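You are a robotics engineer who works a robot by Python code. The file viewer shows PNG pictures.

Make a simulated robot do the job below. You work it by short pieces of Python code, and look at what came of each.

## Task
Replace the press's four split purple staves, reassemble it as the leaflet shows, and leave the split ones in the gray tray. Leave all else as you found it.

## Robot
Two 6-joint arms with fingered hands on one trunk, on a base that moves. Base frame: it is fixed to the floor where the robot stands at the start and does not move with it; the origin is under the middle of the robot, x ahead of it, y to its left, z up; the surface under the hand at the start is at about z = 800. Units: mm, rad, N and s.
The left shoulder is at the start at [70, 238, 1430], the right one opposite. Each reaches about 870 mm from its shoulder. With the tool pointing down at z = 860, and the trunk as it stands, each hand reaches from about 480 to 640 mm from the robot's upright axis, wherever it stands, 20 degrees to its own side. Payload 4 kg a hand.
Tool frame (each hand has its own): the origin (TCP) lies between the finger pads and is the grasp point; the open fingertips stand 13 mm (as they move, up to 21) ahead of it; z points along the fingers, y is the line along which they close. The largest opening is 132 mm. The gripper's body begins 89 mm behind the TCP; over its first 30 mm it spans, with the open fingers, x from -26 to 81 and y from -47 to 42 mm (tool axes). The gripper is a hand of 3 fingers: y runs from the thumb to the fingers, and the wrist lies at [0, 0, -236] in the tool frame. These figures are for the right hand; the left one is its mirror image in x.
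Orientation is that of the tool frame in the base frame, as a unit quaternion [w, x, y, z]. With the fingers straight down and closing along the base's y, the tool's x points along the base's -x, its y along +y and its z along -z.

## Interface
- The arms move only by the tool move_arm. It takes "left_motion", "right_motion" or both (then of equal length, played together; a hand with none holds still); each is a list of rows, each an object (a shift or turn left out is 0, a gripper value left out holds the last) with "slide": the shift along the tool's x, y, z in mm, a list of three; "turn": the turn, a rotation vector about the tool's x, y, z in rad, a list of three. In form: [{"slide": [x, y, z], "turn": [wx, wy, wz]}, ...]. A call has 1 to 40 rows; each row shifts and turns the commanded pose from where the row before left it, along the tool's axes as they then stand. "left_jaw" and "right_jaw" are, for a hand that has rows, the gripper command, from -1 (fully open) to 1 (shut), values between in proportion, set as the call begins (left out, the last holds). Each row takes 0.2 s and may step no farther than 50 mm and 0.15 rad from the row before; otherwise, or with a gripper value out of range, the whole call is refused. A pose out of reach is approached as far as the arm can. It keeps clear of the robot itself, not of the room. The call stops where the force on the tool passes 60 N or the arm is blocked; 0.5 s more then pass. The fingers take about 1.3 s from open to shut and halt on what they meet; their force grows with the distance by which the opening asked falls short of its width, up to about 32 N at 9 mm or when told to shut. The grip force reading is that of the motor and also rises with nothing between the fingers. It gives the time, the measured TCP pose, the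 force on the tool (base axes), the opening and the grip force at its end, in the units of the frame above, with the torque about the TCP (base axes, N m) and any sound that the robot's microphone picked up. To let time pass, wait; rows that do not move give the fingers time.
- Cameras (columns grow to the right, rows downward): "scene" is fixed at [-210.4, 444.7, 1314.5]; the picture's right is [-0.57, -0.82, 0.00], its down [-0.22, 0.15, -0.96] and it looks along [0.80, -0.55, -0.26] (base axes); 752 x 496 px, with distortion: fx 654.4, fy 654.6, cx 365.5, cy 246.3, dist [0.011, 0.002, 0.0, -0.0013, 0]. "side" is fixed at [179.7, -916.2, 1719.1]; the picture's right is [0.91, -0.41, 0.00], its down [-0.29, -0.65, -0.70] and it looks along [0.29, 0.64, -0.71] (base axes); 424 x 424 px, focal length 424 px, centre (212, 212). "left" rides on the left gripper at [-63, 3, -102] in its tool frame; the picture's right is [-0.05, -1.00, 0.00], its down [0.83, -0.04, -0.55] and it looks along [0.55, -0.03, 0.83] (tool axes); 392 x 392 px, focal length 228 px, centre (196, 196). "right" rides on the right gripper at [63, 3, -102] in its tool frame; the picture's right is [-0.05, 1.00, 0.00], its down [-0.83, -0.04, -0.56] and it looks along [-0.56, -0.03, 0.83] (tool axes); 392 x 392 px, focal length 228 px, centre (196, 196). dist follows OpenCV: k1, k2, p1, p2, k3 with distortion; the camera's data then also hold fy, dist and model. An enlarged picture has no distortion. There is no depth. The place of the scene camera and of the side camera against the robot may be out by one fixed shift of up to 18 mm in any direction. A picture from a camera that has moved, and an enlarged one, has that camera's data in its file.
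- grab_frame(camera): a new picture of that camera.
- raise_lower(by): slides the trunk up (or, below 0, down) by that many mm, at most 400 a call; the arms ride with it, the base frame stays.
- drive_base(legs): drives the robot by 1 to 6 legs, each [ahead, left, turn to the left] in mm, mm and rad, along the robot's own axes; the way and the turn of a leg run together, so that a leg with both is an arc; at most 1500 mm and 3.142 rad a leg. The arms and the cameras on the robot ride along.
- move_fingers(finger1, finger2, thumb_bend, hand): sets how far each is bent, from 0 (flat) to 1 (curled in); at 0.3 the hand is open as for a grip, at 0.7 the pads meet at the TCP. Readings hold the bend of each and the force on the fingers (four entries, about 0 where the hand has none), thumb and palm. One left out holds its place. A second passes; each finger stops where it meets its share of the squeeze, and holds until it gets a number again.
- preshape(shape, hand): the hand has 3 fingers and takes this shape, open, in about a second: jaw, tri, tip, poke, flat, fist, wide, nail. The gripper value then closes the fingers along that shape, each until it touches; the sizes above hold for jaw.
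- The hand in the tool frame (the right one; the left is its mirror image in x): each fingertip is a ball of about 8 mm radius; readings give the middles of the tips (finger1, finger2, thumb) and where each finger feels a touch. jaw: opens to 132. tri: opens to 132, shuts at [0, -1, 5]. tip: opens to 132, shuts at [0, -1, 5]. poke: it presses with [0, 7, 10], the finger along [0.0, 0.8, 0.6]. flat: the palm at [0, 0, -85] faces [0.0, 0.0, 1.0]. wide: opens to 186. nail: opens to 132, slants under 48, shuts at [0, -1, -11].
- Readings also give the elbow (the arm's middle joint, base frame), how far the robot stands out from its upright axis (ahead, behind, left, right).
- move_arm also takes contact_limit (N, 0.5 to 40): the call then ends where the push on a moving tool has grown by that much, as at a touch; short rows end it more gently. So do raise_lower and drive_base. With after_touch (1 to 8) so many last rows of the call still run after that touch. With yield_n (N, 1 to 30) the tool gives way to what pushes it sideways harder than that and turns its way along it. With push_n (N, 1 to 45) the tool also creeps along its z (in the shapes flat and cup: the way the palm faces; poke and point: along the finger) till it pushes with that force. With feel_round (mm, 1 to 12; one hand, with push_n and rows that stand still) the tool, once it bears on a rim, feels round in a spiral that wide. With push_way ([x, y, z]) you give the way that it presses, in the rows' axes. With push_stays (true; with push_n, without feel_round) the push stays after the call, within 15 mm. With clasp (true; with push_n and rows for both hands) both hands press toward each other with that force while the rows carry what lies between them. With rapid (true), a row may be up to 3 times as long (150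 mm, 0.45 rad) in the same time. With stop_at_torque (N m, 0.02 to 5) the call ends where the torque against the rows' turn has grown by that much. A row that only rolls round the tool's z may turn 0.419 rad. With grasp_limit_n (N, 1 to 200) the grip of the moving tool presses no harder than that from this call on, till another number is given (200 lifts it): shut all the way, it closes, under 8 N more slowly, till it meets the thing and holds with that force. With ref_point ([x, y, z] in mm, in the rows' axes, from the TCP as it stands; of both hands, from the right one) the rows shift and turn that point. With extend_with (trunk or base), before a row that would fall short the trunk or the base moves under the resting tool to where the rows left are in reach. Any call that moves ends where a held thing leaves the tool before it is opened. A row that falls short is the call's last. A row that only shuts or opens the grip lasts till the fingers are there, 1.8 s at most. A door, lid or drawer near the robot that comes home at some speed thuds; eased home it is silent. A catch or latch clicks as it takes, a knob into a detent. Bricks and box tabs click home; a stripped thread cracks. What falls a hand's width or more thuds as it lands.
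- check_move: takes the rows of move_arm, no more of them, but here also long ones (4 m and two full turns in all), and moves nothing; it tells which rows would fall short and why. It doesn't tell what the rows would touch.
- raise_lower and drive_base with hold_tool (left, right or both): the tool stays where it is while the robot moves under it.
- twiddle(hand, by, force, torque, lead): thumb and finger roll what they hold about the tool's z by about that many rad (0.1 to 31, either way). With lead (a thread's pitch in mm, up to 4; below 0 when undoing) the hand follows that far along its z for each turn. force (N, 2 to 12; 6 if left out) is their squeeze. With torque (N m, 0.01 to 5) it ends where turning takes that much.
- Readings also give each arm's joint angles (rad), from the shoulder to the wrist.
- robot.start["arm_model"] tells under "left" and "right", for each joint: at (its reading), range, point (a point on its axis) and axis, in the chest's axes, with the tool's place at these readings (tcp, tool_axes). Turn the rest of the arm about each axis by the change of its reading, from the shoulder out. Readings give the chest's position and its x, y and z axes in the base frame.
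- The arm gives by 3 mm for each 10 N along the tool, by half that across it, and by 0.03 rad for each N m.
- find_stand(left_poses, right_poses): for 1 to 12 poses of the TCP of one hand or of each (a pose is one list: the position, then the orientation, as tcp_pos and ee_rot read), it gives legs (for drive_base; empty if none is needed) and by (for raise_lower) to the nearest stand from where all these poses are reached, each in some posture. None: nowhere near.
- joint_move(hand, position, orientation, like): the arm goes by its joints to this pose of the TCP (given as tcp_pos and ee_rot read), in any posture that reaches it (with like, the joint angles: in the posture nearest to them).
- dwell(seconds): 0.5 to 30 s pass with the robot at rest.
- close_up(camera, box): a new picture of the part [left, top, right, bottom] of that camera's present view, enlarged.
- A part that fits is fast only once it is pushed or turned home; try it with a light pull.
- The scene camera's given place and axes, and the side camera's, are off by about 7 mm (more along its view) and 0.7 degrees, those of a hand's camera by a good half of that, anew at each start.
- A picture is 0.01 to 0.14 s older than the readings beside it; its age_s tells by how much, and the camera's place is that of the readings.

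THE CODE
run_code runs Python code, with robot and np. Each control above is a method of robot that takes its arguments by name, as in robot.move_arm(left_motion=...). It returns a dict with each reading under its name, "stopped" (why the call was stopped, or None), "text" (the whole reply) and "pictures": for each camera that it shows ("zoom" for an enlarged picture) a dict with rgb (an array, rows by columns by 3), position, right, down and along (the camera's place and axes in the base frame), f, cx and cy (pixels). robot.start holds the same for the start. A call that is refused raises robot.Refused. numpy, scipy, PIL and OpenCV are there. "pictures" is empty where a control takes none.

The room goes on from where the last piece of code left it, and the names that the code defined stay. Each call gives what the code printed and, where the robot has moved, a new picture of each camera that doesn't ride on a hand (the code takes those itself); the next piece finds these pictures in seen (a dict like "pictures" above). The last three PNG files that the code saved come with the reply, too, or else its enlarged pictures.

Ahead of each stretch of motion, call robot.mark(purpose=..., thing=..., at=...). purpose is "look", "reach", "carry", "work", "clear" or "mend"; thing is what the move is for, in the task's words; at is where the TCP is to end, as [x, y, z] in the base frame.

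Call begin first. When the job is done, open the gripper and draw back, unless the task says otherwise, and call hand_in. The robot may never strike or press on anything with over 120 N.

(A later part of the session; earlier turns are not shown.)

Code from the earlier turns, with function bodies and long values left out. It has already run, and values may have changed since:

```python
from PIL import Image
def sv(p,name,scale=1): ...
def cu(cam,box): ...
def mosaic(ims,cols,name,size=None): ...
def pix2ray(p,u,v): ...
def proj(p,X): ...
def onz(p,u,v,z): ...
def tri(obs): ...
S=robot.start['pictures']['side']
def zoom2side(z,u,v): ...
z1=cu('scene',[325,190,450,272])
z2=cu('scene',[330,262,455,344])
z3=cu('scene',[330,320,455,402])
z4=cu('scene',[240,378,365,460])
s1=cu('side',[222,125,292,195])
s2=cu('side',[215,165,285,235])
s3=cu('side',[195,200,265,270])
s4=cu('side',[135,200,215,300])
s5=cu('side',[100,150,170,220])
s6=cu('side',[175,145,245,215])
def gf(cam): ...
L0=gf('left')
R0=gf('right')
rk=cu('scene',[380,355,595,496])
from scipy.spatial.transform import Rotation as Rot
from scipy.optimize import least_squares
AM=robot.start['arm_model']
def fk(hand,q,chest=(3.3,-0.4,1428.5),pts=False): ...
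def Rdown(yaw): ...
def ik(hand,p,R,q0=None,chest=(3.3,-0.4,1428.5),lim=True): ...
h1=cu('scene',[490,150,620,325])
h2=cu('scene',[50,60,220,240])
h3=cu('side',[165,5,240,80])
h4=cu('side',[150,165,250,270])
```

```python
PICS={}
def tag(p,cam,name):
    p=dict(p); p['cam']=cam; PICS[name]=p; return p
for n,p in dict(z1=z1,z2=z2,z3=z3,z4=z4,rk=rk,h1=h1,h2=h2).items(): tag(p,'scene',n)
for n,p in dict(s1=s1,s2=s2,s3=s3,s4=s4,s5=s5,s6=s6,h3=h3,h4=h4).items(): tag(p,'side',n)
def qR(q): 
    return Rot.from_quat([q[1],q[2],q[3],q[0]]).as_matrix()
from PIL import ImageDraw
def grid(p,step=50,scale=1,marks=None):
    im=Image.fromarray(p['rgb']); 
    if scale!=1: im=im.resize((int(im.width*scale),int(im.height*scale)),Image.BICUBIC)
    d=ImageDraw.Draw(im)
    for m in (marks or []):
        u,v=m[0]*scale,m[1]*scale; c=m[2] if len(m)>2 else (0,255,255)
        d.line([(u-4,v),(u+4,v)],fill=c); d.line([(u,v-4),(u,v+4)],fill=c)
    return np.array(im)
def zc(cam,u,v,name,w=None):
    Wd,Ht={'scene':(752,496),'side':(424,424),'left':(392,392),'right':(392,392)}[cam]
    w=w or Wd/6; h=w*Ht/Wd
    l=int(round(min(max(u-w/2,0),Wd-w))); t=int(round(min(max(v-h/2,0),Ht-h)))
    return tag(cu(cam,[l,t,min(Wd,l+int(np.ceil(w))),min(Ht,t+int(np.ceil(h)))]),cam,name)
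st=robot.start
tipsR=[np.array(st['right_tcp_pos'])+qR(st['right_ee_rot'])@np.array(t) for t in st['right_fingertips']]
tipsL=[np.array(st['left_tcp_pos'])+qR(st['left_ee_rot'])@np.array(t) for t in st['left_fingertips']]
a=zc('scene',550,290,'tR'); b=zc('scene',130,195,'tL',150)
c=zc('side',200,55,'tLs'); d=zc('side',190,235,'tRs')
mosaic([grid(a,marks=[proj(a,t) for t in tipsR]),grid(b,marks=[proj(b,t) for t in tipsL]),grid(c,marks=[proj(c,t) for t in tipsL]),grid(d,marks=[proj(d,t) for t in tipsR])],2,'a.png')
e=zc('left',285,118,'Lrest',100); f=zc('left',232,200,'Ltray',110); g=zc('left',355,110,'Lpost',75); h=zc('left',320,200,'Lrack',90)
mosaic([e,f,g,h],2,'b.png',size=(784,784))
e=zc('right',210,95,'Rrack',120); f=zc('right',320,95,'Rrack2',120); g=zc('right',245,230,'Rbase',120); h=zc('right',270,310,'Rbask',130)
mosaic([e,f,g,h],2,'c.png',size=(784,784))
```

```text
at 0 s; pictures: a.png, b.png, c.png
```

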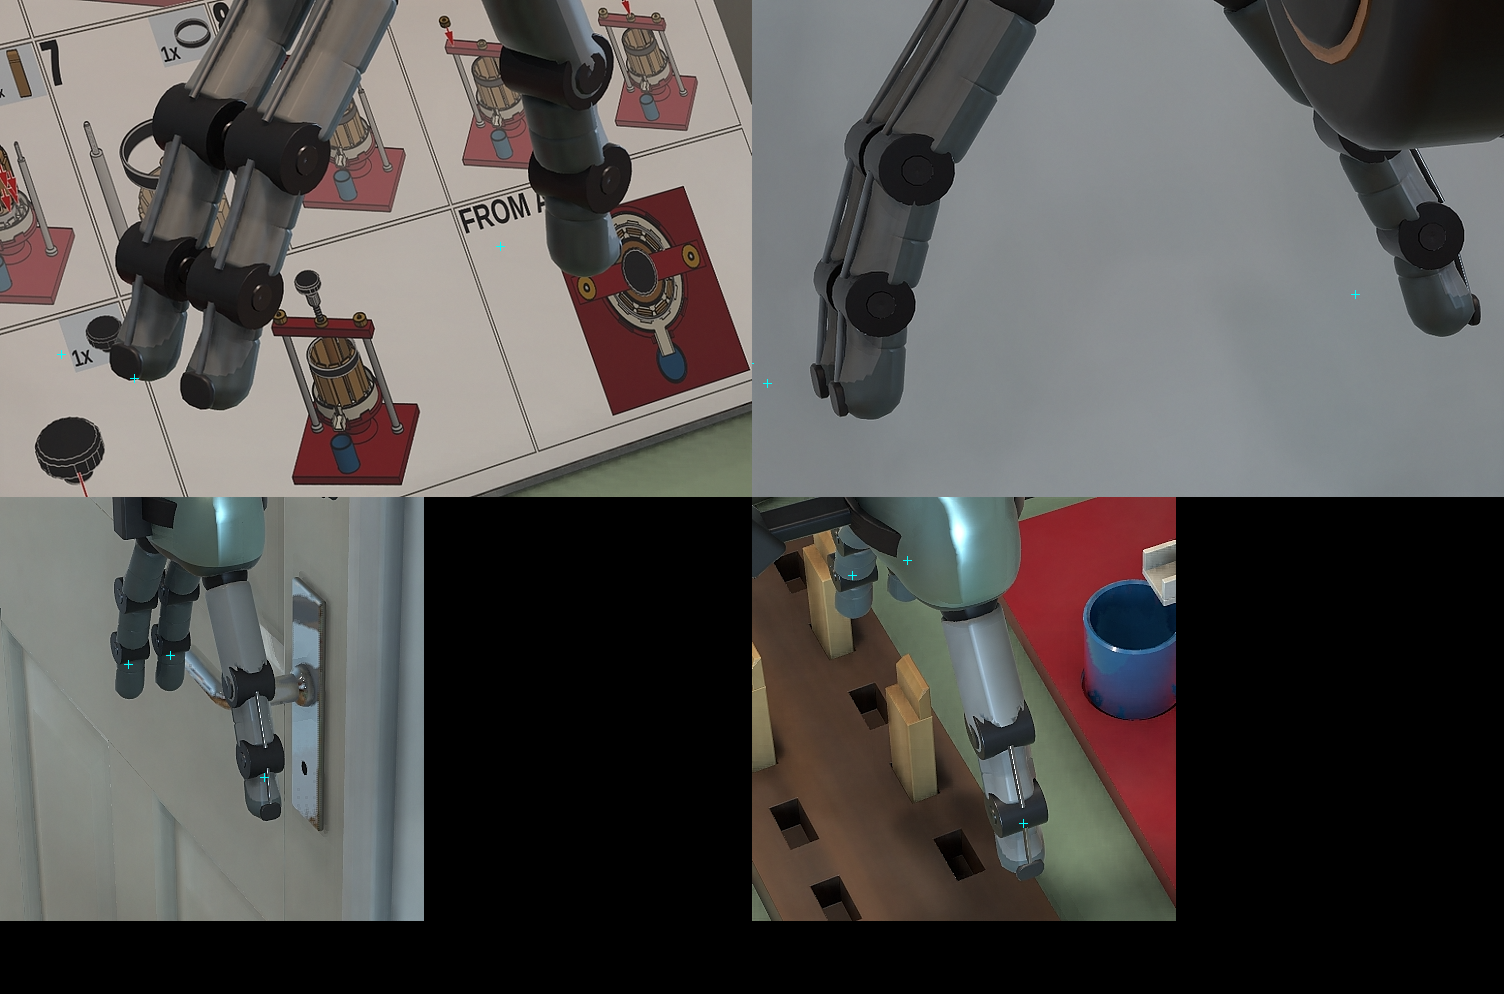

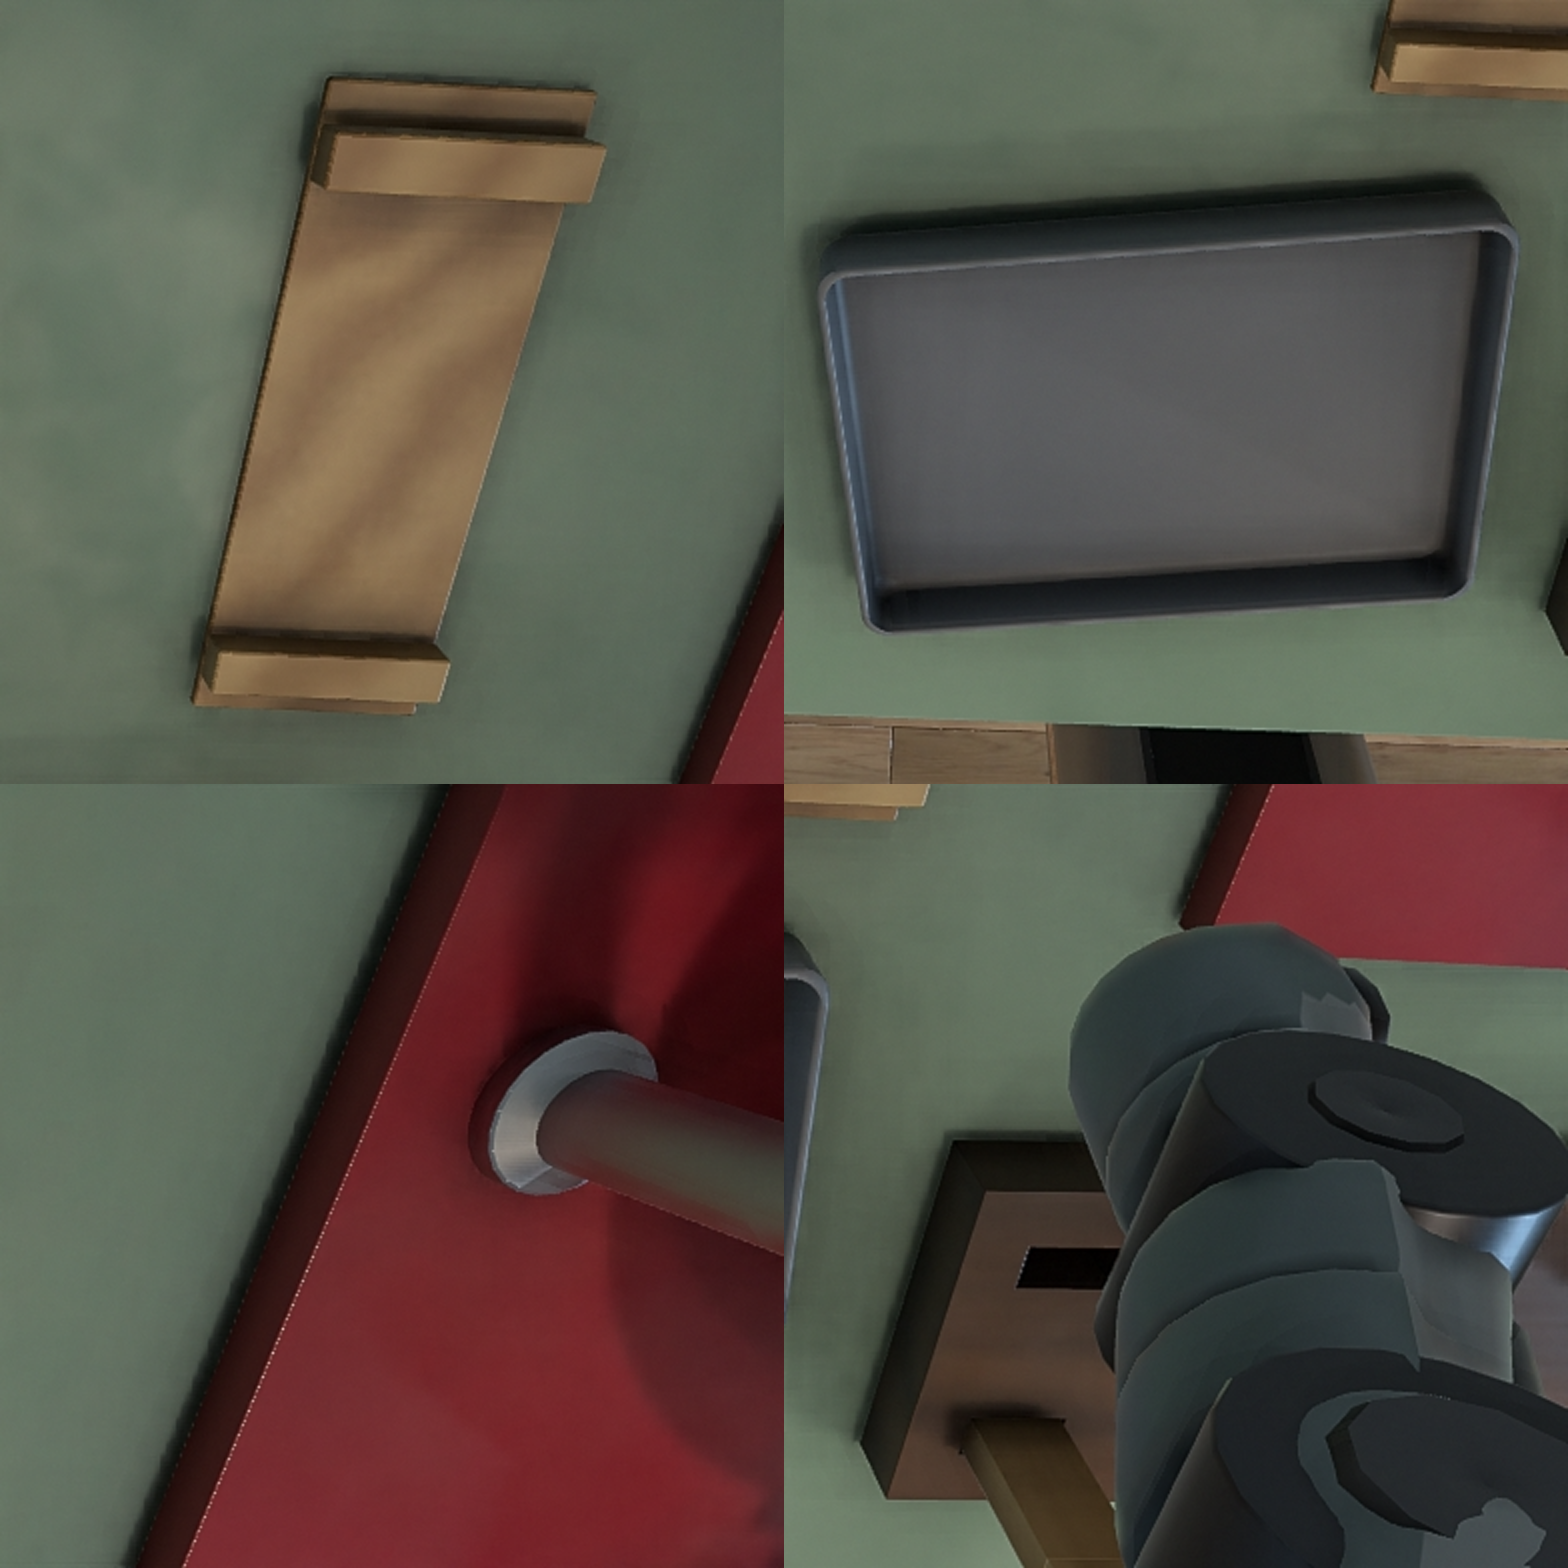

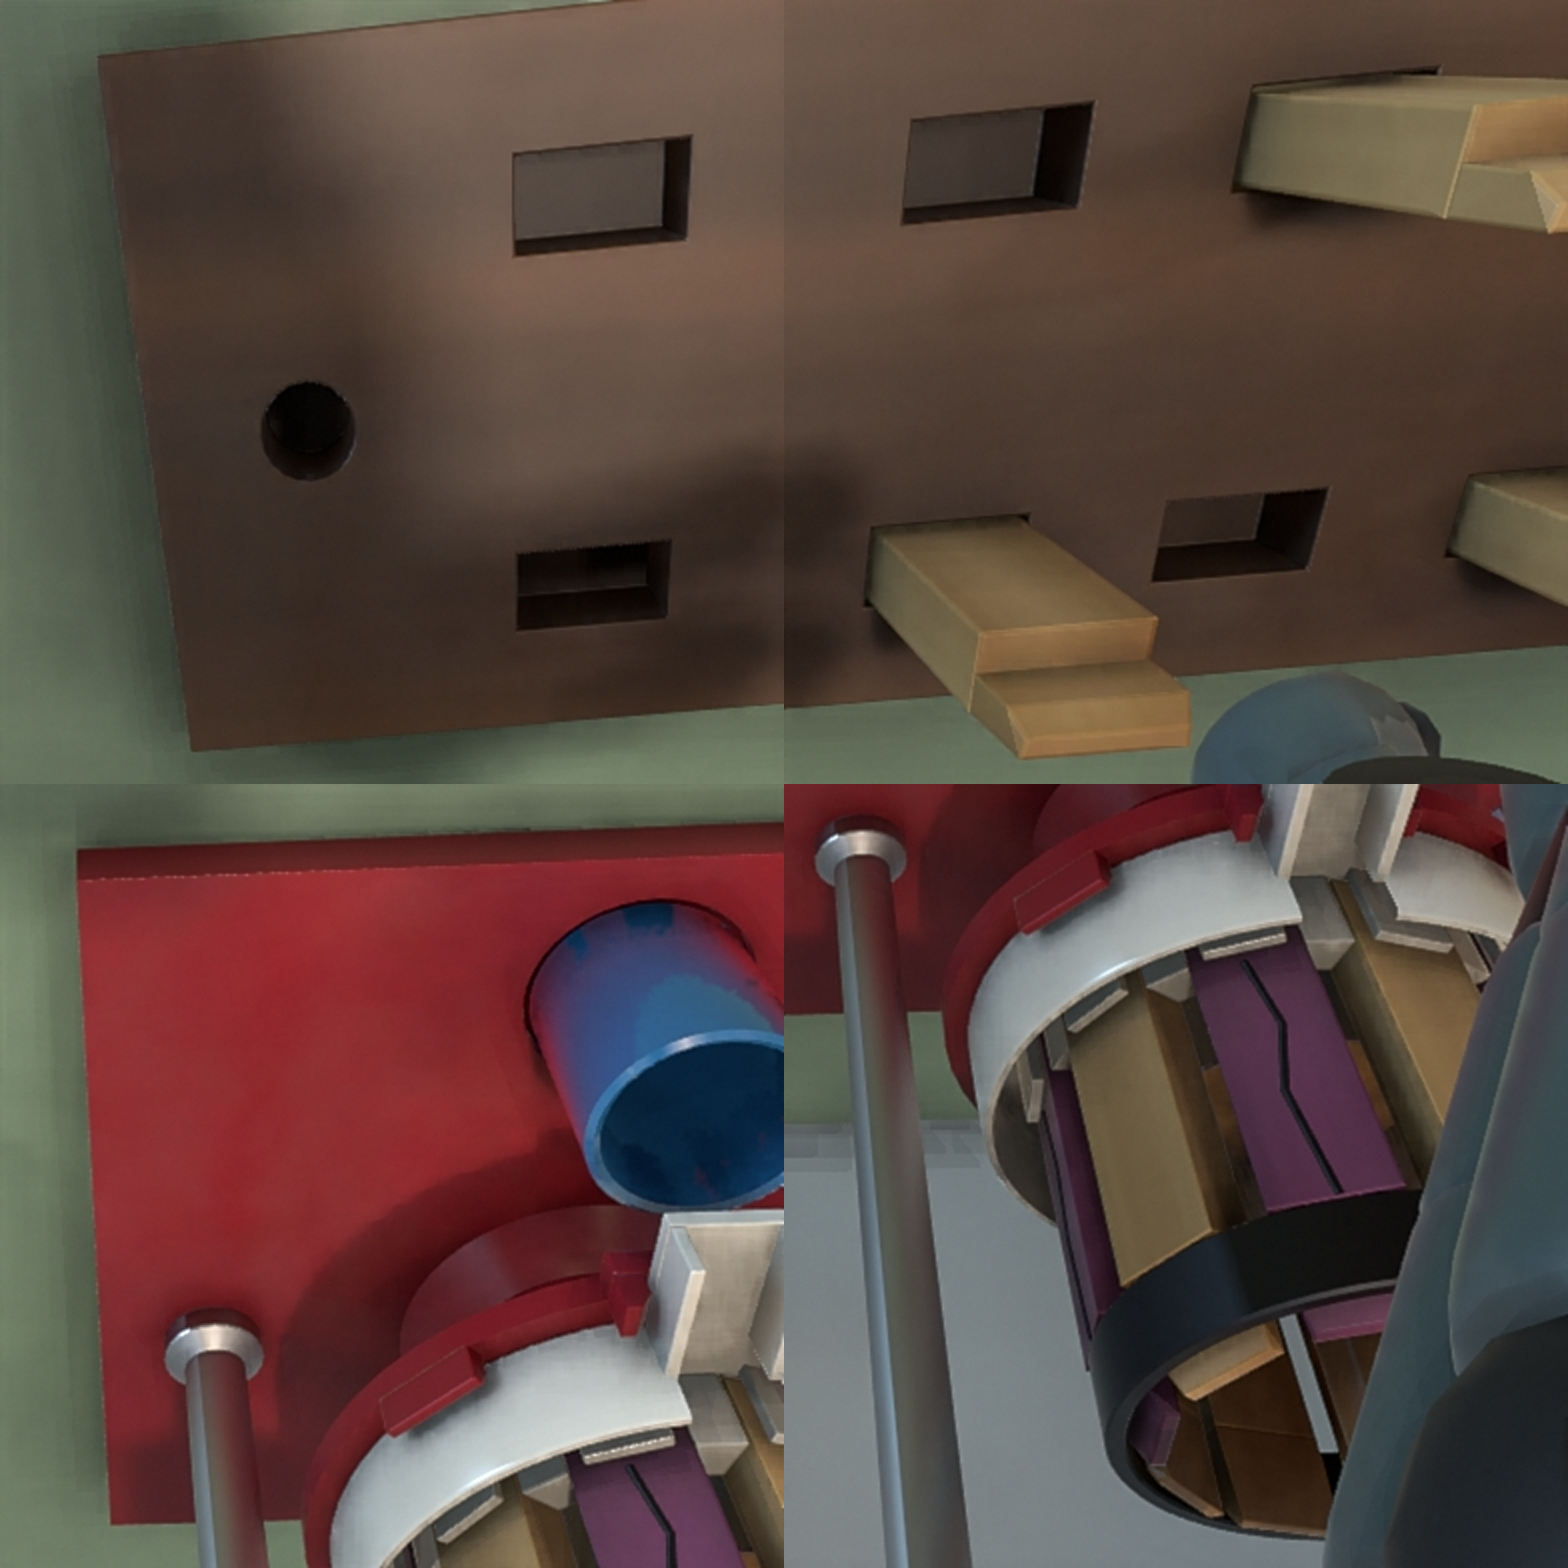

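```python
OBS=[]  # (pic, point, u, v, sigma)
KNOWN={}
def ob(pic,d,off=(0,0),sc=1,sig=1.2):
    for k,(u,v) in d.items():
        OBS.append((pic,k,(u-off[0]+.5)/sc-.5,(v-off[1]+.5)/sc-.5,sig))
def quad(n,pts): return {n+s:p for s,p in zip(['pp','pm','mm','mp'],pts) if p}
ob('rk',dict(C1=(1465,366),C2=(1063,176),C3=(415,878),C4=(36,604),hole=(1180,300),Dmp=(762,178),Dmm=(843,147),
  **quad('n5',[(1081,428),(1163,390),(1214,416),(1132,455)]),**quad('n4',[(919,505),(1005,463),(1056,491),(970,533)]),
  **quad('f3',[(534,457),(624,418),(670,443),(580,484)]),**quad('f5',[None,(945,280),(992,303),(908,340)]),f1pp=(160,618),f1mp=(205,647)),sc=2)
ob('Rrack',dict(C1=(98,57),C2=(192,750),hole=(308,430),**quad('n5',[(688,239),(513,256),(513,153),(692,135)]),**quad('f5',[None,(517,631),(517,553),(671,539)])),sc=2)
ob('Rrack2',dict(Dmm=(980,631),Dmp=(1156,616),**quad('n4',[(1080,208),(902,224),(910,119),(1095,100)]),**quad('f3',[(1310,569),(1152,582),(1167,501),(1329,487)])),off=(784,0),sc=2)
ob('s4',dict(C1=(197,817),C2=(361,752),C3=(30,488),hole=(262,750)),off=(0,424))
ob('Lrack',dict(C4=(985,1191),C3=(888,1498),f1pp=(1029,1247),f1mp=(1017,1288)),off=(784,784),sc=2)
ob('Lrest',dict(**quad('rf',[(334,133),(606,145),(592,203),(326,191)]),**quad('rn',[(217,650),(450,660),(442,703),(212,694)])),sc=2)
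ob('z4',dict(**quad('rf',[(783,619),(988,558),(1005,574),(801,637)]),**quad('rn',[(996,822),(1212,750),(1234,769),(1017,844)])),off=(752,497),sig=1.5)
ob('s6',dict(rfpp=(1123,555),rfmp=(1106,560)),off=(848,424),sig=2)
ob('Rbase',dict(B1=(79,881),spR=(692,1271)),off=(0,784),sc=2); ob('s3',dict(B1=(1037,399),cup=(994,121)),off=(848,0))
ob('z3',dict(spR=(607,613),cup=(592,737)),off=(0,497))
ob('z1',dict(studL=(98,347),studR=(653,250),knob=(391,52),barNL=(68,437),barNR=(738,309),barFL=(6,410)))
ob('s1',dict(studL=(118,95),studR=(330,349),knob=(230,84),barNL=(66,112)))
ob('s2',dict(barNR=(781,180),studR=(797,106)),off=(424,0))
ob('tR',dict(R0=(218,376),R1=(147,347),R2=(583,241)),sig=2); ob('tL',dict(L1=(872,387),L2=(1437,301)),off=(752,0),sig=2)
ob('tLs',dict(L1=(130,685),L0=(170,677),L2=(263,803)),off=(0,497),sig=1.5); ob('tRs',dict(R0=(853,600),R2=(1019,853)),off=(752,497),sig=1.5)
for i in range(3): KNOWN['R%d'%i]=(tipsR[i],0.8); KNOWN['L%d'%i]=(tipsL[i],0.8)
CAL={c:np.zeros(6) for c in ('scene','side','left','right')}; VIEW={}; PT={}
def vkey(p): return (p['cam'],)+tuple(np.round(p['position'],1))+tuple(np.round(p['right'],4))
def cor(p,cal=None,view=None):
    if isinstance(p,str): p=PICS[p]
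    c=(cal or CAL)[p['cam']].copy()
    vv=(VIEW if view is None else view).get(vkey(p))
    if vv is not None: c=c+vv
    M=np.array([p['right'],p['down'],p['along']],float).T
    U,_,Vt=np.linalg.svd(M); M=U@Vt
    M2=M@Rot.from_rotvec(c[3:]/1000).as_matrix()
    q=dict(p); q['position']=np.array(p['position'])+M@c[:3]; q['right'],q['down'],q['along']=M2.T
    q['cx']=p['cx']-.5; q['cy']=p['cy']-.5
    return q
def BA(verbose=True,vs=(0.4,1.2)):
    cnt={}
    for o in OBS: cnt.setdefault(o[1],set()).add(vkey(PICS[o[0]]))
    names=[k for k in cnt if len(cnt[k])>1 or k in KNOWN]
    obs=[o for o in OBS if o[1] in names]
    for k in names:
        if k not in PT: PT[k]=KNOWN[k][0].copy() if k in KNOWN else tri([(cor(o[0]),o[2],o[3]) for o in obs if o[1]==k])[0]
    views=sorted({vkey(PICS[o[0]]) for o in obs if PICS[o[0]]['cam'] in('left','right')})
    cams=list(CAL); ni={k:i for i,k in enumerate(names)}
    x0=np.r_[np.concatenate([CAL[c] for c in cams]),np.concatenate([VIEW.get(v,np.zeros(6)) for v in views]),np.concatenate([PT[k] for k in names])]
    byp={}
    for o in obs: byp.setdefault(o[0],[]).append(o)
    byp={k:(np.array([ni[o[1]] for o in v]),np.array([o[2:4] for o in v]),np.array([o[4] for o in v]),[o[1] for o in v]) for k,v in byp.items()}
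    def un(x):
        return {c:x[6*i:6*i+6] for i,c in enumerate(cams)},{v:x[24+6*i:30+6*i] for i,v in enumerate(views)},x[24+6*len(views):].reshape(-1,3)
    def f(x):
        cal,vw,P=un(x); r=[]
        for k,(ii,uv,sg,_) in byp.items(): r.append(((proj(cor(k,cal,vw),P[ii])-uv)/sg[:,None]).ravel())
        for c in cams: r.append(cal[c]/(np.r_[12,12,14,10,10,10] if c in('scene','side') else np.r_[3,3,4,6,6,6]))
        for v in views: r.append(vw[v]/np.r_[[vs[0]]*3,[vs[1]]*3])
        for k in names:
            if k in KNOWN: r.append((P[ni[k]]-KNOWN[k][0])/KNOWN[k][1])
        return np.concatenate(r)
    s=least_squares(f,x0,loss='soft_l1',f_scale=2)
    cal,vw,P=un(s.x); CAL.update(cal); VIEW.update(vw)
    for k in names: PT[k]=P[ni[k]]
    cov=np.linalg.inv(s.jac.T@s.jac); sd=np.sqrt(np.diag(cov))
    if verbose:
        print('cost',s.cost,len(s.fun))
        for i,c in enumerate(cams): print(c,CAL[c],sd[6*i:6*i+6])
        for v in views: print(v[:4],VIEW[v])
        for k,(ii,uv,sg,nm) in byp.items():
            e=proj(cor(k),P[ii])-uv
            for n_,e_ in zip(nm,e):
                if np.abs(e_).max()>2.5: print('  res',k,n_,e_)
    return {k:sd[24+6*len(views):].reshape(-1,3)[ni[k]] for k in names}
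sd=BA()
for k in PT: print(k,PT[k],sd[k])
```

```text
cost 21.395763148545768 248
scene [-15.9   -1.34  -6.32  -1.41  -6.13   2.55] [3.33 4.05 1.51 4.39 3.31 1.66]
side [ 4.88 -9.21 -1.73  1.17 -4.34  1.19] [4.7  2.3  2.22 1.97 4.42 2.84]
left [ 0.82  1.3  -3.08 -3.33  1.22  4.11] [2.03 2.34 2.21 4.36 4.06 4.23]
right [-0.39  1.86  0.52 -5.23 -0.72 -5.58] [1.49 1.45 1.08 5.01 4.76 3.69]
('left', np.float64(719.0), np.float64(240.7), np.float64(1237.7)) [ 0.01  0.02 -0.03 -0.13  0.05  0.16]
('right', np.float64(337.0), np.float64(-282.9), np.float64(1088.3)) [-0.01  0.03  0.01 -0.19 -0.03 -0.2 ]
C1 [ 338.61 -314.27  822.98] [1.02 0.94 0.92]
C2 [ 447.95 -310.35  823.14] [1.05 0.94 0.98]
C3 [326.71  -9.33 824.2 ] [1.2  1.06 1.13]
C4 [435.28  -5.05 824.62] [1.32 1.03 1.06]
hole [ 392.01 -285.52  823.85] [1.01 0.89 0.9 ]
Dmp [ 411.88 -174.47  876.99] [0.97 0.84 0.81]
Dmm [ 412.94 -199.08  876.69] [0.96 0.85 0.83]
n5pp [ 366.63 -224.93  823.97] [1.01 0.89 0.92]
n5pm [ 367.81 -252.07  823.5 ] [1.01 0.9  0.93]
n5mm [ 353.95 -252.39  823.65] [1.01 0.9  0.94]
n5mp [ 352.86 -225.49  823.91] [1.   0.89 0.92]
n4pp [ 364.79 -174.8   823.8 ] [1.03 0.88 0.9 ]
n4pm [ 365.87 -201.77  823.69] [1.01 0.87 0.9 ]
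n4mm [ 352.1  -202.44  823.53] [1.01 0.88 0.91]
n4mp [ 350.86 -175.43  823.87] [1.01 0.88 0.9 ]
f3pp [ 422.62 -122.72  824.29] [1.1  0.88 0.89]
f3pm [ 423.92 -149.42  823.83] [1.07 0.88 0.88]
f3mm [ 410.27 -150.1   823.97] [1.06 0.87 0.88]
f3mp [ 409.01 -123.44  824.16] [1.08 0.87 0.87]
f5pm [ 427.86 -249.6   823.81] [1.06 0.93 0.97]
f5mm [ 414.05 -249.99  824.05] [1.04 0.92 0.96]
f5mp [ 413.17 -223.17  823.66] [1.04 0.9  0.93]
f1pp [417.88 -22.17 824.41] [1.32 1.07 1.08]
f1mp [404.57 -22.92 824.75] [1.31 1.08 1.1 ]
rfpp [667.19  97.63 817.65] [1.51 0.91 1.09]
rfpm [667.69  38.09 817.34] [1.55 0.95 1.19]
rfmm [656.44  38.32 817.81] [1.53 0.94 1.16]
rfmp [656.    97.26 817.61] [1.49 0.9  1.06]
rnpp [548.29  96.82 817.15] [1.45 0.9  0.99]
rnpm [548.48  37.67 816.65] [1.41 0.9  0.99]
rnmm [537.33  37.64 817.05] [1.41 0.92 0.99]
rnmp [536.83  96.84 817.27] [1.43 0.88 0.98]
B1 [ 503.26 -290.74  817.59] [1.24 1.08 1.54]
spR [ 548.92 -178.53  891.26] [1.11 0.95 0.88]
cup [ 539.55 -166.32  861.82] [0.98 0.77 0.78]
studL [ 649.12  -72.21 1039.55] [0.73 0.65 0.8 ]
studR [ 648.57 -262.63 1039.09] [0.8  0.77 1.09]
knob [ 648.55 -167.82 1108.18] [0.81 0.72 0.93]
barNL [ 633.12  -52.62 1021.95] [0.73 0.64 0.73]
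barNR [ 632.24 -282.01 1021.58] [0.84 0.8  1.08]
R0 [ 389.12 -213.41  981.2 ] [0.59 0.61 0.58]
R1 [ 412.57 -213.92  980.79] [0.67 0.69 0.61]
R2 [ 400.54 -362.53  981.87] [0.68 0.68 0.63]
L1 [ 644.7   310.97 1132.5 ] [0.67 0.75 0.65]
L2 [ 656.8   162.43 1133.8 ] [0.63 0.67 0.62]
L0 [ 668.59  311.76 1132.64] [0.68 0.77 0.69]
at 0 s; pictures: none, as the robot has not moved
```

```python
def P_(pic,u,v,off=(0,0),sc=1): return (cor(pic),(u-off[0]+.5)/sc-.5,(v-off[1]+.5)/sc-.5)
def Z(pic,u,v,z,off=(0,0),sc=1): return onz(*P_(pic,u,v,off,sc),z)
def onplane(pic,u,v,p0,n,off=(0,0),sc=1):
    o,d=pix2ray(*P_(pic,u,v,off,sc)); n=np.array(n,float); return o+d*((np.array(p0)-o)@n)/(d@n)
C=np.array([648.8,-167.4,0])
nv=(C-cor('z2')['position'])*[1,1,0]; nv/=np.linalg.norm(nv); rv=np.array([nv[1],-nv[0],0])
def rz(pic,u,v,off=(0,0),c=C,dn=0):
    n=(c-cor(pic)['position'])*[1,1,0]; n/=np.linalg.norm(n); r=np.array([n[1],-n[0],0])
    X=onplane(pic,u,v,c+n*dn,n,off); return np.array([(X-c)@r,X[2]])
o=(752,0)
print('hoop top L,R',rz('z2',906,110,o),rz('z2',1312,110,o),'bottom',rz('z2',906,162,o),rz('z2',1311,163,o),'inner',rz('z2',921,110,o),rz('z2',1297,110,o))
print('hoop front top',rz('z2',1109,176,o,dn=-55),'front bottom',rz('z2',1109,230,o,dn=-55),'back top',rz('z2',1109,50,o,dn=55))
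print('stem',rz('z2',1071,60,o),rz('z2',1147,60,o),'stem top',rz('z1',425,434),rz('z1',349,445))
print('pan',rz('z2',860,335,o),rz('z2',1357,335,o),'pan bottom',rz('z3',107,570,(0,497)))
print('knob',rz('z1',285,62),rz('z1',496,62),rz('z1',285,93),'head',rz('z1',342,152),rz('z1',438,210),'boss',rz('z1',337,333),rz('z1',440,333))
cl=PT['studL']*[1,1,0]
print('nut',[rz('z1',*p,c=cl) for p in [(43,360),(155,360),(43,394),(155,394),(86,349),(111,349)]],'post',rz('z2',793,100,o,c=cl),rz('z2',846,100,o,c=cl))
print('bar',onplane('z1',68,487,PT['barNL'],(1,0,0)),Z('z1',6,410,1021.9))
# stave B in rack (near row 3)
print('stave near3');
for nm,(u,v) in dict(sh_mp=(811,366),sh_mm=(898,327),sh_pp=(765,343),ten_mp=(789,353),ten_mm=(876,316),bot_mp=(799,613),bot_mm=(885,574)).items(): print(nm,Z('rk',u,v,876.8 if nm[0]!='b' else 823.8,sc=2))
pB=Z('rk',765,343,876.8,sc=2)
for nm,(u,v) in dict(ch=(789,292),top_m=(779,262),top_p=(773,256),back=(769,280)).items(): print(nm,onplane('rk',u,v,pB,(-0.04,1,0),sc=2))
print('slot depth',onplane('Rrack',663,228,PT['n5pp'],(-0.04,1,0),sc=2))
tag(S,'side','S'); tag(L0,'left','L0'); tag(R0,'right','R0')
print('table corners',Z('S',228,125,802),Z('S',87,165,802),Z('S',185,420,802),Z('L0',320,489,802,sc=2),Z('Rbask',1000,1120,802,off=(784,784),sc=2))
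print('tray corner',tri([P_('Ltray',1510,231,(784,0),2),P_('z4',1264,839,(752,497))]))
print('tray',[Z('Ltray',u,v,826,(784,0),2) for u,v in [(818,273),(1521,223),(1473,598),(866,635)]])
print('rest bottom',onplane('z4',1036,918,PT['rnmp']+[0,3,0],(0,1,0),off=(752,497)))
# finger joints of left hand (outer discs), plane x=tcp-12-11
TL=np.array(st['left_tcp_pos']);RL=qR(st['left_ee_rot'])
for nm,(pic,u,v,off,x) in dict(pip=('tL',916,170,(752,0),23.5),dip=('tL',880,303,(752,0),23),tip=('tL',872,387,(752,0),12),tdip=('tL',1433,236,(752,0),11),mcp=('h2',1052,235,(752,0),16),piptop=('tL',916,134,(752,0),23.5),diptop=('tL',880,271,(752,0),23),tipb=('tL',872,419,(752,0),12)).items():
    print(nm,RL.T@(onplane(pic,u,v,TL+RL@[x,0,0],RL[:,0],off)-TL))
```

```text
hoop top L,R [-57.45 966.49] [ 57.51 967.43] bottom [-57.57 950.91] [ 57.53 951.61] inner [-53.18 966.53] [ 53.28 967.4 ]
hoop front top [  0.24 966.4 ] front bottom [  0.33 950.94] back top [  0.05 967.52]
stem [-10.66 981.73] [ 10.78 981.89] stem top [ 10.58 999.21] [-10.76 995.83]
pan [-71.29 898.08] [ 71.7  899.58] pan bottom [-71.88 871.19]
knob [ -28.64 1105.44] [  29.13 1105.63] [ -28.66 1096.77] head [ -12.95 1080.24] [  13.65 1063.93] boss [ -14.21 1028.49] [  14.52 1028.66]
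nut [array([ -14.63, 1036.18]), array([  15.1 , 1035.73]), array([ -14.8 , 1026.78]), array([  15.01, 1026.32]), array([  -3.18, 1039.04]), array([   3.45, 1038.94])] post [ -7.9  987.84] [  6.34 987.6 ]
bar [ 633.12  -52.38 1008.31] [ 663.96  -52.28 1021.9 ]
stave near3
sh_mp [ 350.26 -126.81  876.8 ]
sh_mm [ 351.54 -151.69  876.8 ]
sh_pp [ 361.7  -125.89  876.8 ]
ten_mp [ 356.26 -126.93  876.8 ]
ten_mm [ 357.08 -151.36  876.8 ]
bot_mp [ 349.52 -126.4   823.8 ]
bot_mm [ 349.92 -150.4   823.8 ]
ch [ 356.31 -126.11  890.04]
top_m [ 359.22 -125.99  895.18]
top_p [ 360.8  -125.93  895.78]
back [ 361.5  -125.9   890.38]
slot depth [ 366.95 -224.92  804.92]
table corners [808.42 328.28 802.  ] [258.6  309.95 802.  ] [ 260.08 -605.94  802.  ] [261.43 312.52 802.  ] [ 813.74 -209.26  802.  ]
tray corner (array([495.08,  54.25, 824.9 ]), [array([-0.4, -0.2]), array([ 0.8, -0.6])])
tray [array([471.64, 256.14, 826.  ]), array([498.36,  51.97, 826.  ]), array([353.42,  30.96, 826.  ]), array([326.6 , 237.31, 826.  ])]
rest bottom [522.61  99.84 806.12]
pip [ 23.5   59.39 -49.06]
dip [ 23.    70.98 -17.7 ]
tip [12.   73.14  4.96]
tdip [ 11.   -70.98 -16.76]
mcp [ 16.    30.33 -88.05]
piptop [ 23.5   58.44 -57.7 ]
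diptop [ 23.    70.11 -25.46]
tipb [12.   74.04 12.94]
at 0 s; pictures: none, as the robot has not moved
```

```python
print('leaflet',Z('R0',1112,447,806,(784,0),2),Z('R0',790,452,806,(784,0),2),Z('S',257,273,804),Z('S',356,423,804))
def Rz(a): return Rot.from_euler('z',a,degrees=True).as_matrix()
def Rtool(yaw,tilt=0,lean=0): # tilt about tool y, lean about tool x
    return Rdown(yaw)@Rot.from_euler('y',tilt,degrees=True).as_matrix()@Rot.from_euler('x',lean,degrees=True).as_matrix()
def sp(phi,r=48.3,z=964): return np.array([C[0]+r*np.cos(np.radians(phi)),C[1]+r*np.sin(np.radians(phi)),z])
poses={'nutL':((649,-72,1036),Rtool(0)),'nutLu':((649,-72,1065),Rtool(0)),'nutR':((649,-262,1036),Rtool(0)),'nutRu':((649,-262,1065),Rtool(0)),
'barU':((649,-120,1070),Rtool(-90)),'rest':((580,67,830),Rtool(0)),'hoop':((649,-167,1030),Rtool(-90)),'hoopP':((385,-410,815),Rtool(-90)),
's54':(sp(54),Rtool(-216)),'s54u':(sp(54,z=1070),Rtool(-216)),'s198u':(sp(198,z=1060),Rtool(-72)),'s270':(sp(270),Rtool(0,-25)),
'rA':((360,-38,890),Rtool(-90)),'rAu':((360,-38,980),Rtool(-90)),'rD':((420,-187,980),Rtool(-90)),'tray':((430,110,890),Rtool(-90)),'nutP':((535,-80,830),Rtool(0))}
def ikstand(p,R,s,q0=None,lim=False):
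    dx,dy,hd,dz=s
    M=Rz(-hd); pp=M@(np.array(p,float)-[dx,dy,0])
    if q0 is None: q0=[.5,0,0,1.2,0,-1.7,0]
    return ik('right',pp,M@R,q0=q0,chest=(3.3,0,1428.5+dz),lim=lim)
def margin(q,e): return min(q[1]+.401,2.007+q[5],(q[3]-.35)*.5)-e/50
import itertools,time
t=time.time();res=[]
for s in itertools.product([0,40],[0,70,140],[0,10,20,28],[0]):
    ms={k:margin(*ikstand(p,R,s)) for k,(p,R) in poses.items()}
    w=sorted(ms.items(),key=lambda a:a[1])[:4]
    print(s,[(k,round(float(v),2)) for k,v in w])
print(time.time()-t)
```

```text
leaflet [ 581.33 -348.18  806.  ] [ 574.29 -614.17  806.  ] [ 573.61 -338.59  804.  ] [ 577.57 -755.81  804.  ]
(0, 0, 0, 0) [('rest', -1.05), ('rAu', -0.59), ('s54', -0.4), ('tray', -0.34)]
(0, 0, 10, 0) [('rest', -0.45), ('rAu', -0.37), ('tray', -0.25), ('rA', -0.14)]
(0, 0, 20, 0) [('tray', -0.12), ('rAu', -0.11), ('s198u', -0.04), ('barU', -0.02)]
(0, 0, 28, 0) [('nutLu', -0.03), ('barU', -0.01), ('tray', 0.01), ('s54u', 0.03)]
(0, 70, 0, 0) [('rest', -0.58), ('rAu', -0.29), ('tray', -0.28), ('s54', -0.27)]
(0, 70, 10, 0) [('tray', -0.15), ('rAu', -0.03), ('s198u', -0.02), ('barU', 0.04)]
(0, 70, 20, 0) [('nutLu', -0.01), ('barU', -0.0), ('tray', 0.0), ('rAu', 0.02)]
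(0, 70, 28, 0) [('nutLu', 0.02), ('barU', 0.08), ('rAu', 0.08), ('nutL', 0.09)]
(0, 140, 0, 0) [('s54', -0.26), ('rest', -0.23), ('tray', -0.17), ('rAu', 0.05)]
(0, 140, 10, 0) [('tray', -0.01), ('rAu', 0.0), ('s198u', 0.04), ('nutLu', 0.06)]
(0, 140, 20, 0) [('nutLu', 0.03), ('barU', 0.06), ('nutL', 0.1), ('s54u', 0.1)]
(0, 140, 28, 0) [('rD', -0.52), ('nutLu', 0.13), ('nutL', 0.19), ('s54u', 0.2)]
(40, 0, 0, 0) [('rAu', -0.93), ('rest', -0.57), ('tray', -0.44), ('rA', -0.41)]
(40, 0, 10, 0) [('rAu', -0.63), ('tray', -0.34), ('rA', -0.25), ('s198u', -0.11)]
(40, 0, 20, 0) [('rAu', -0.34), ('tray', -0.22), ('barU', -0.1), ('nutLu', -0.08)]
(40, 0, 28, 0) [('tray', -0.1), ('nutLu', -0.09), ('rAu', -0.09), ('barU', -0.05)]
(40, 70, 0, 0) [('rAu', -0.46), ('tray', -0.37), ('rA', -0.17), ('rest', -0.08)]
(40, 70, 10, 0) [('tray', -0.25), ('rAu', -0.18), ('s198u', -0.07), ('barU', -0.05)]
(40, 70, 20, 0) [('tray', -0.09), ('nutLu', -0.08), ('barU', -0.05), ('s54u', -0.01)]
(40, 70, 28, 0) [('nutLu', 0.0), ('tray', 0.05), ('nutL', 0.07), ('s54u', 0.1)]
(40, 140, 0, 0) [('tray', -0.25), ('s198u', -0.02), ('rAu', -0.0), ('barU', 0.04)]
(40, 140, 10, 0) [('tray', -0.09), ('nutLu', -0.03), ('barU', -0.03), ('s198u', 0.01)]
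(40, 140, 20, 0) [('nutLu', -0.01), ('barU', 0.05), ('nutL', 0.06), ('s54u', 0.06)]
(40, 140, 28, 0) [('rD', -0.66), ('s198u', 0.03), ('nutRu', 0.07), ('nutLu', 0.19)]
15.272011518478394
at 0 s; pictures: none, as the robot has not moved
```

```python
poses.update({'nutL':((649,-72,1036),Rtool(-90)),'nutLu':((649,-72,1062),Rtool(-90)),'nutR':((649,-262,1036),Rtool(-90)),'nutRu':((649,-262,1062),Rtool(-90)),
 'barU':((649,-132,1070),Rtool(-90,-18)),'rest':((600,67,829),Rtool(0,-18)),'tray':((420,120,820),Rtool(-90,45)),'tray2':((370,120,820),Rtool(-90,45)),'trayU':((420,100,930),Rtool(-90,30)),
 's270':(sp(270),Rtool(0,-35)),'s270u':(sp(270,z=1060),Rtool(0,-35)),'nutP':((528,-75,831),Rtool(-90)),'nutP2':((528,-260,831),Rtool(-90)),'s126':(sp(126),Rtool(-144,30)),'s126b':(sp(126),Rtool(-144,-30)),'s198':(sp(198),Rtool(-72,30)),'s198b':(sp(198),Rtool(-72,-30)),'s54a':(sp(54),Rtool(-216,20)),'s54b':(sp(54),Rtool(-216,-20))})
for s in [(0,85,25,0),(0,85,25,30),(-20,110,22,0),(-20,110,22,30),(0,120,20,20),(-20,80,28,20)]:
    ms={k:margin(*ikstand(p,R,s)) for k,(p,R) in poses.items()}
    w=sorted(ms.items(),key=lambda a:a[1])[:7]
    print(s,[(k,round(float(v),2)) for k,v in w])
b=cu('side',[0,220,200,424]); tag(b,'side','base'); sv(b,'a.png',2)
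print(robot.find_stand(right_poses=[list(map(float,p))+list(map(float,np.roll(Rot.from_matrix(R).as_quat(),1))) for k,(p,R) in poses.items() if k in('nutLu','nutRu','rest','tray','rA','s54','s54u','hoop','hoopP','rAu','s270')])['text'])
```

```text
(0, 85, 25, 0) [('barU', -0.09), ('nutLu', 0.02), ('s126b', 0.04), ('s54b', 0.06), ('rAu', 0.07), ('s54u', 0.08), ('nutL', 0.08)]
(0, 85, 25, 30) [('s54b', -0.18), ('barU', -0.01), ('nutLu', 0.09), ('s126b', 0.12), ('s54u', 0.15), ('nutL', 0.15), ('rAu', 0.17)]
(-20, 110, 22, 0) [('s54b', -0.45), ('s126b', -0.08), ('barU', -0.02), ('nutLu', 0.05), ('rAu', 0.08), ('s54u', 0.11), ('nutL', 0.11)]
(-20, 110, 22, 30) [('s54b', -0.64), ('s126b', -0.28), ('barU', 0.06), ('nutLu', 0.12), ('s198', 0.16), ('rAu', 0.17), ('s54u', 0.18)]
(0, 120, 20, 20) [('s54b', -0.4), ('barU', 0.0), ('s126b', 0.02), ('nutLu', 0.07), ('s54u', 0.13), ('nutL', 0.13), ('rAu', 0.14)]
(-20, 80, 28, 20) [('s54b', -0.27), ('barU', -0.01), ('s126b', 0.08), ('nutLu', 0.1), ('s54u', 0.16), ('nutL', 0.16), ('rAu', 0.17)]
legs: [[0.0, 75.0, 0.0], [0.0, 0.0, 0.524]]
by: 0.0
at 0 s; pictures: scene, side, a.png
```

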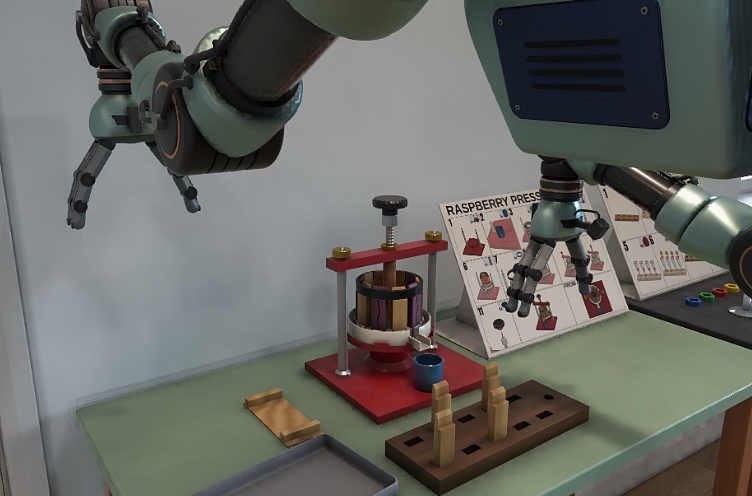

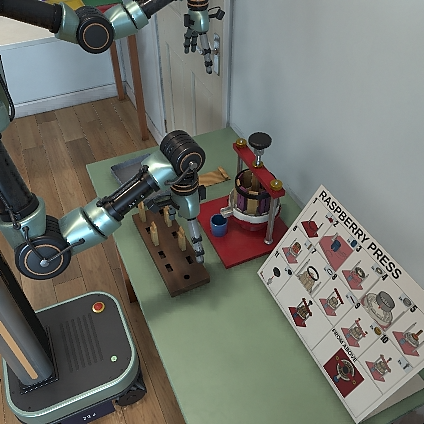

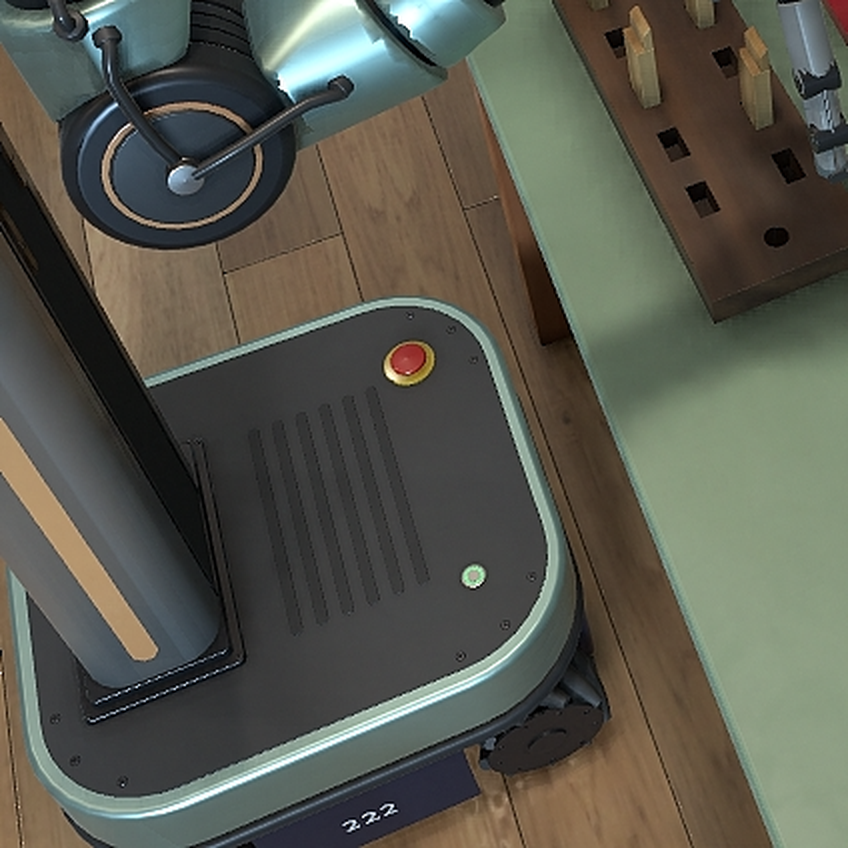

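```python
LAST={}
def upd(r):
    global ST
    ST=r; return r
def pose(r=None):
    r=r or ST
    return np.array(r['right_tcp_pos'],float),qR(r['right_ee_rot'])
def ypr(R):
    M=np.diag([-1.,1,-1]); e=Rot.from_matrix(R@M).as_euler('ZYX',degrees=True); return np.array([e[0],e[1],-e[2]])
def show(r,extra=()):
    p,R=pose(r)
    print('t',r['clock'],'stop:',r['stopped'],'| pos',p,'ypr',ypr(R),'F',r['right_ft_force'],'T',r['right_ft_torque'],'w',r['right_grip_width'],'gf',r['right_finger_force'])
    print('   q',r['right_joint angles'],'chest',r['chest position'],'tips',r['right_fingertips'],'bend',r['right_bend'],'ff',r['right_finger forces'])
    known=set(robot.start.keys())
    for k in r:
        if k not in known and k!='pictures': print('   ',k,':',r[k])
robot.mark(purpose='reach',thing='press',at=[478,-2,986])
r=upd(robot.drive_base(legs=[[10,100,0.436]])); print(r['text'])
R1=tag(gf('right'),'right','R1'); L1=tag(gf('left'),'left','L1')
mosaic([L1,R1],2,'a.png',size=(784,784))
p,R=pose(); print(R.T@(R1['position']-p), R.T@R1['along']*100,R.T@R1['right']*100)
p,R=pose(robot.start); print(R.T@(R0['position']-p), R.T@R0['along']*100,R.T@R0['right']*100)
```

```text
clock: 1.9
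left_tcp_pos: [483.8, 587.0, 1136.6]
left_ee_rot: [-0.001, -0.216, 0.976, 0.0]
left_ft_force: [0.2, 0.1, -0.1]
left_ft_torque: [0.03, 0.02, 0.01]
left_grip_width: 132.2
left_finger_force: 0.1
left_shape: jaw
left_bend: [0.3, 0.3, 0.3]
left_finger forces: [0.1, 0.0, 0.0, 0.1, 0.1, 0.0]
left_fingertips: [[-12.0, 74.1, 4.8], [12.3, 74.3, 5.2], [-0.1, -75.8, 2.8]]
left_joint angles: [0.977, 0.0, 0.0, 1.009, 0.0, -1.984, 1.571]
left_elbow: [210.0, 464.7, 1275.5]
right_tcp_pos: [472.5, 5.3, 986.5]
right_ee_rot: [-0.001, -0.216, 0.976, 0.001]
right_ft_force: [0.4, 0.1, -0.8]
right_ft_torque: [0.0, 0.01, -0.02]
right_grip_width: 131.9
right_finger_force: 0.1
right_shape: jaw
right_bend: [0.3, 0.3, 0.3]
right_finger forces: [0.1, 0.1, 0.1, 0.0, 0.1, 0.1]
right_fingertips: [[12.1, 73.5, 4.6], [-11.7, 73.5, 5.8], [-0.4, -74.9, 4.2]]
right_joint angles: [0.0, 0.237, 0.0, 2.018, 0.262, -2.004, -1.459]
right_elbow: [210.3, -142.7, 1118.1]
trunk travel left (down, up): [-875.0, 65.0]
robot x, y, heading: [-13.7, 100.6, 0.437]
stands out: [744.0, 270.0, 318.0, 376.0]
chest position: [-6.8, 95.7, 1430.1]
chest axes: [[0.9068, 0.4215, -0.0024], [-0.4215, 0.9068, 0.0028], [0.0033, -0.0016, 1.0]]
[ 62.49   2.56 -99.2 ] [-55.45  -2.86  83.17] [-5.15 99.87  0.01]
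[  64.21    4.4  -101.84] [-55.7   -2.94  83.  ] [-5.4  99.86 -0.08]
at 2 s; pictures: scene, side, a.png
```

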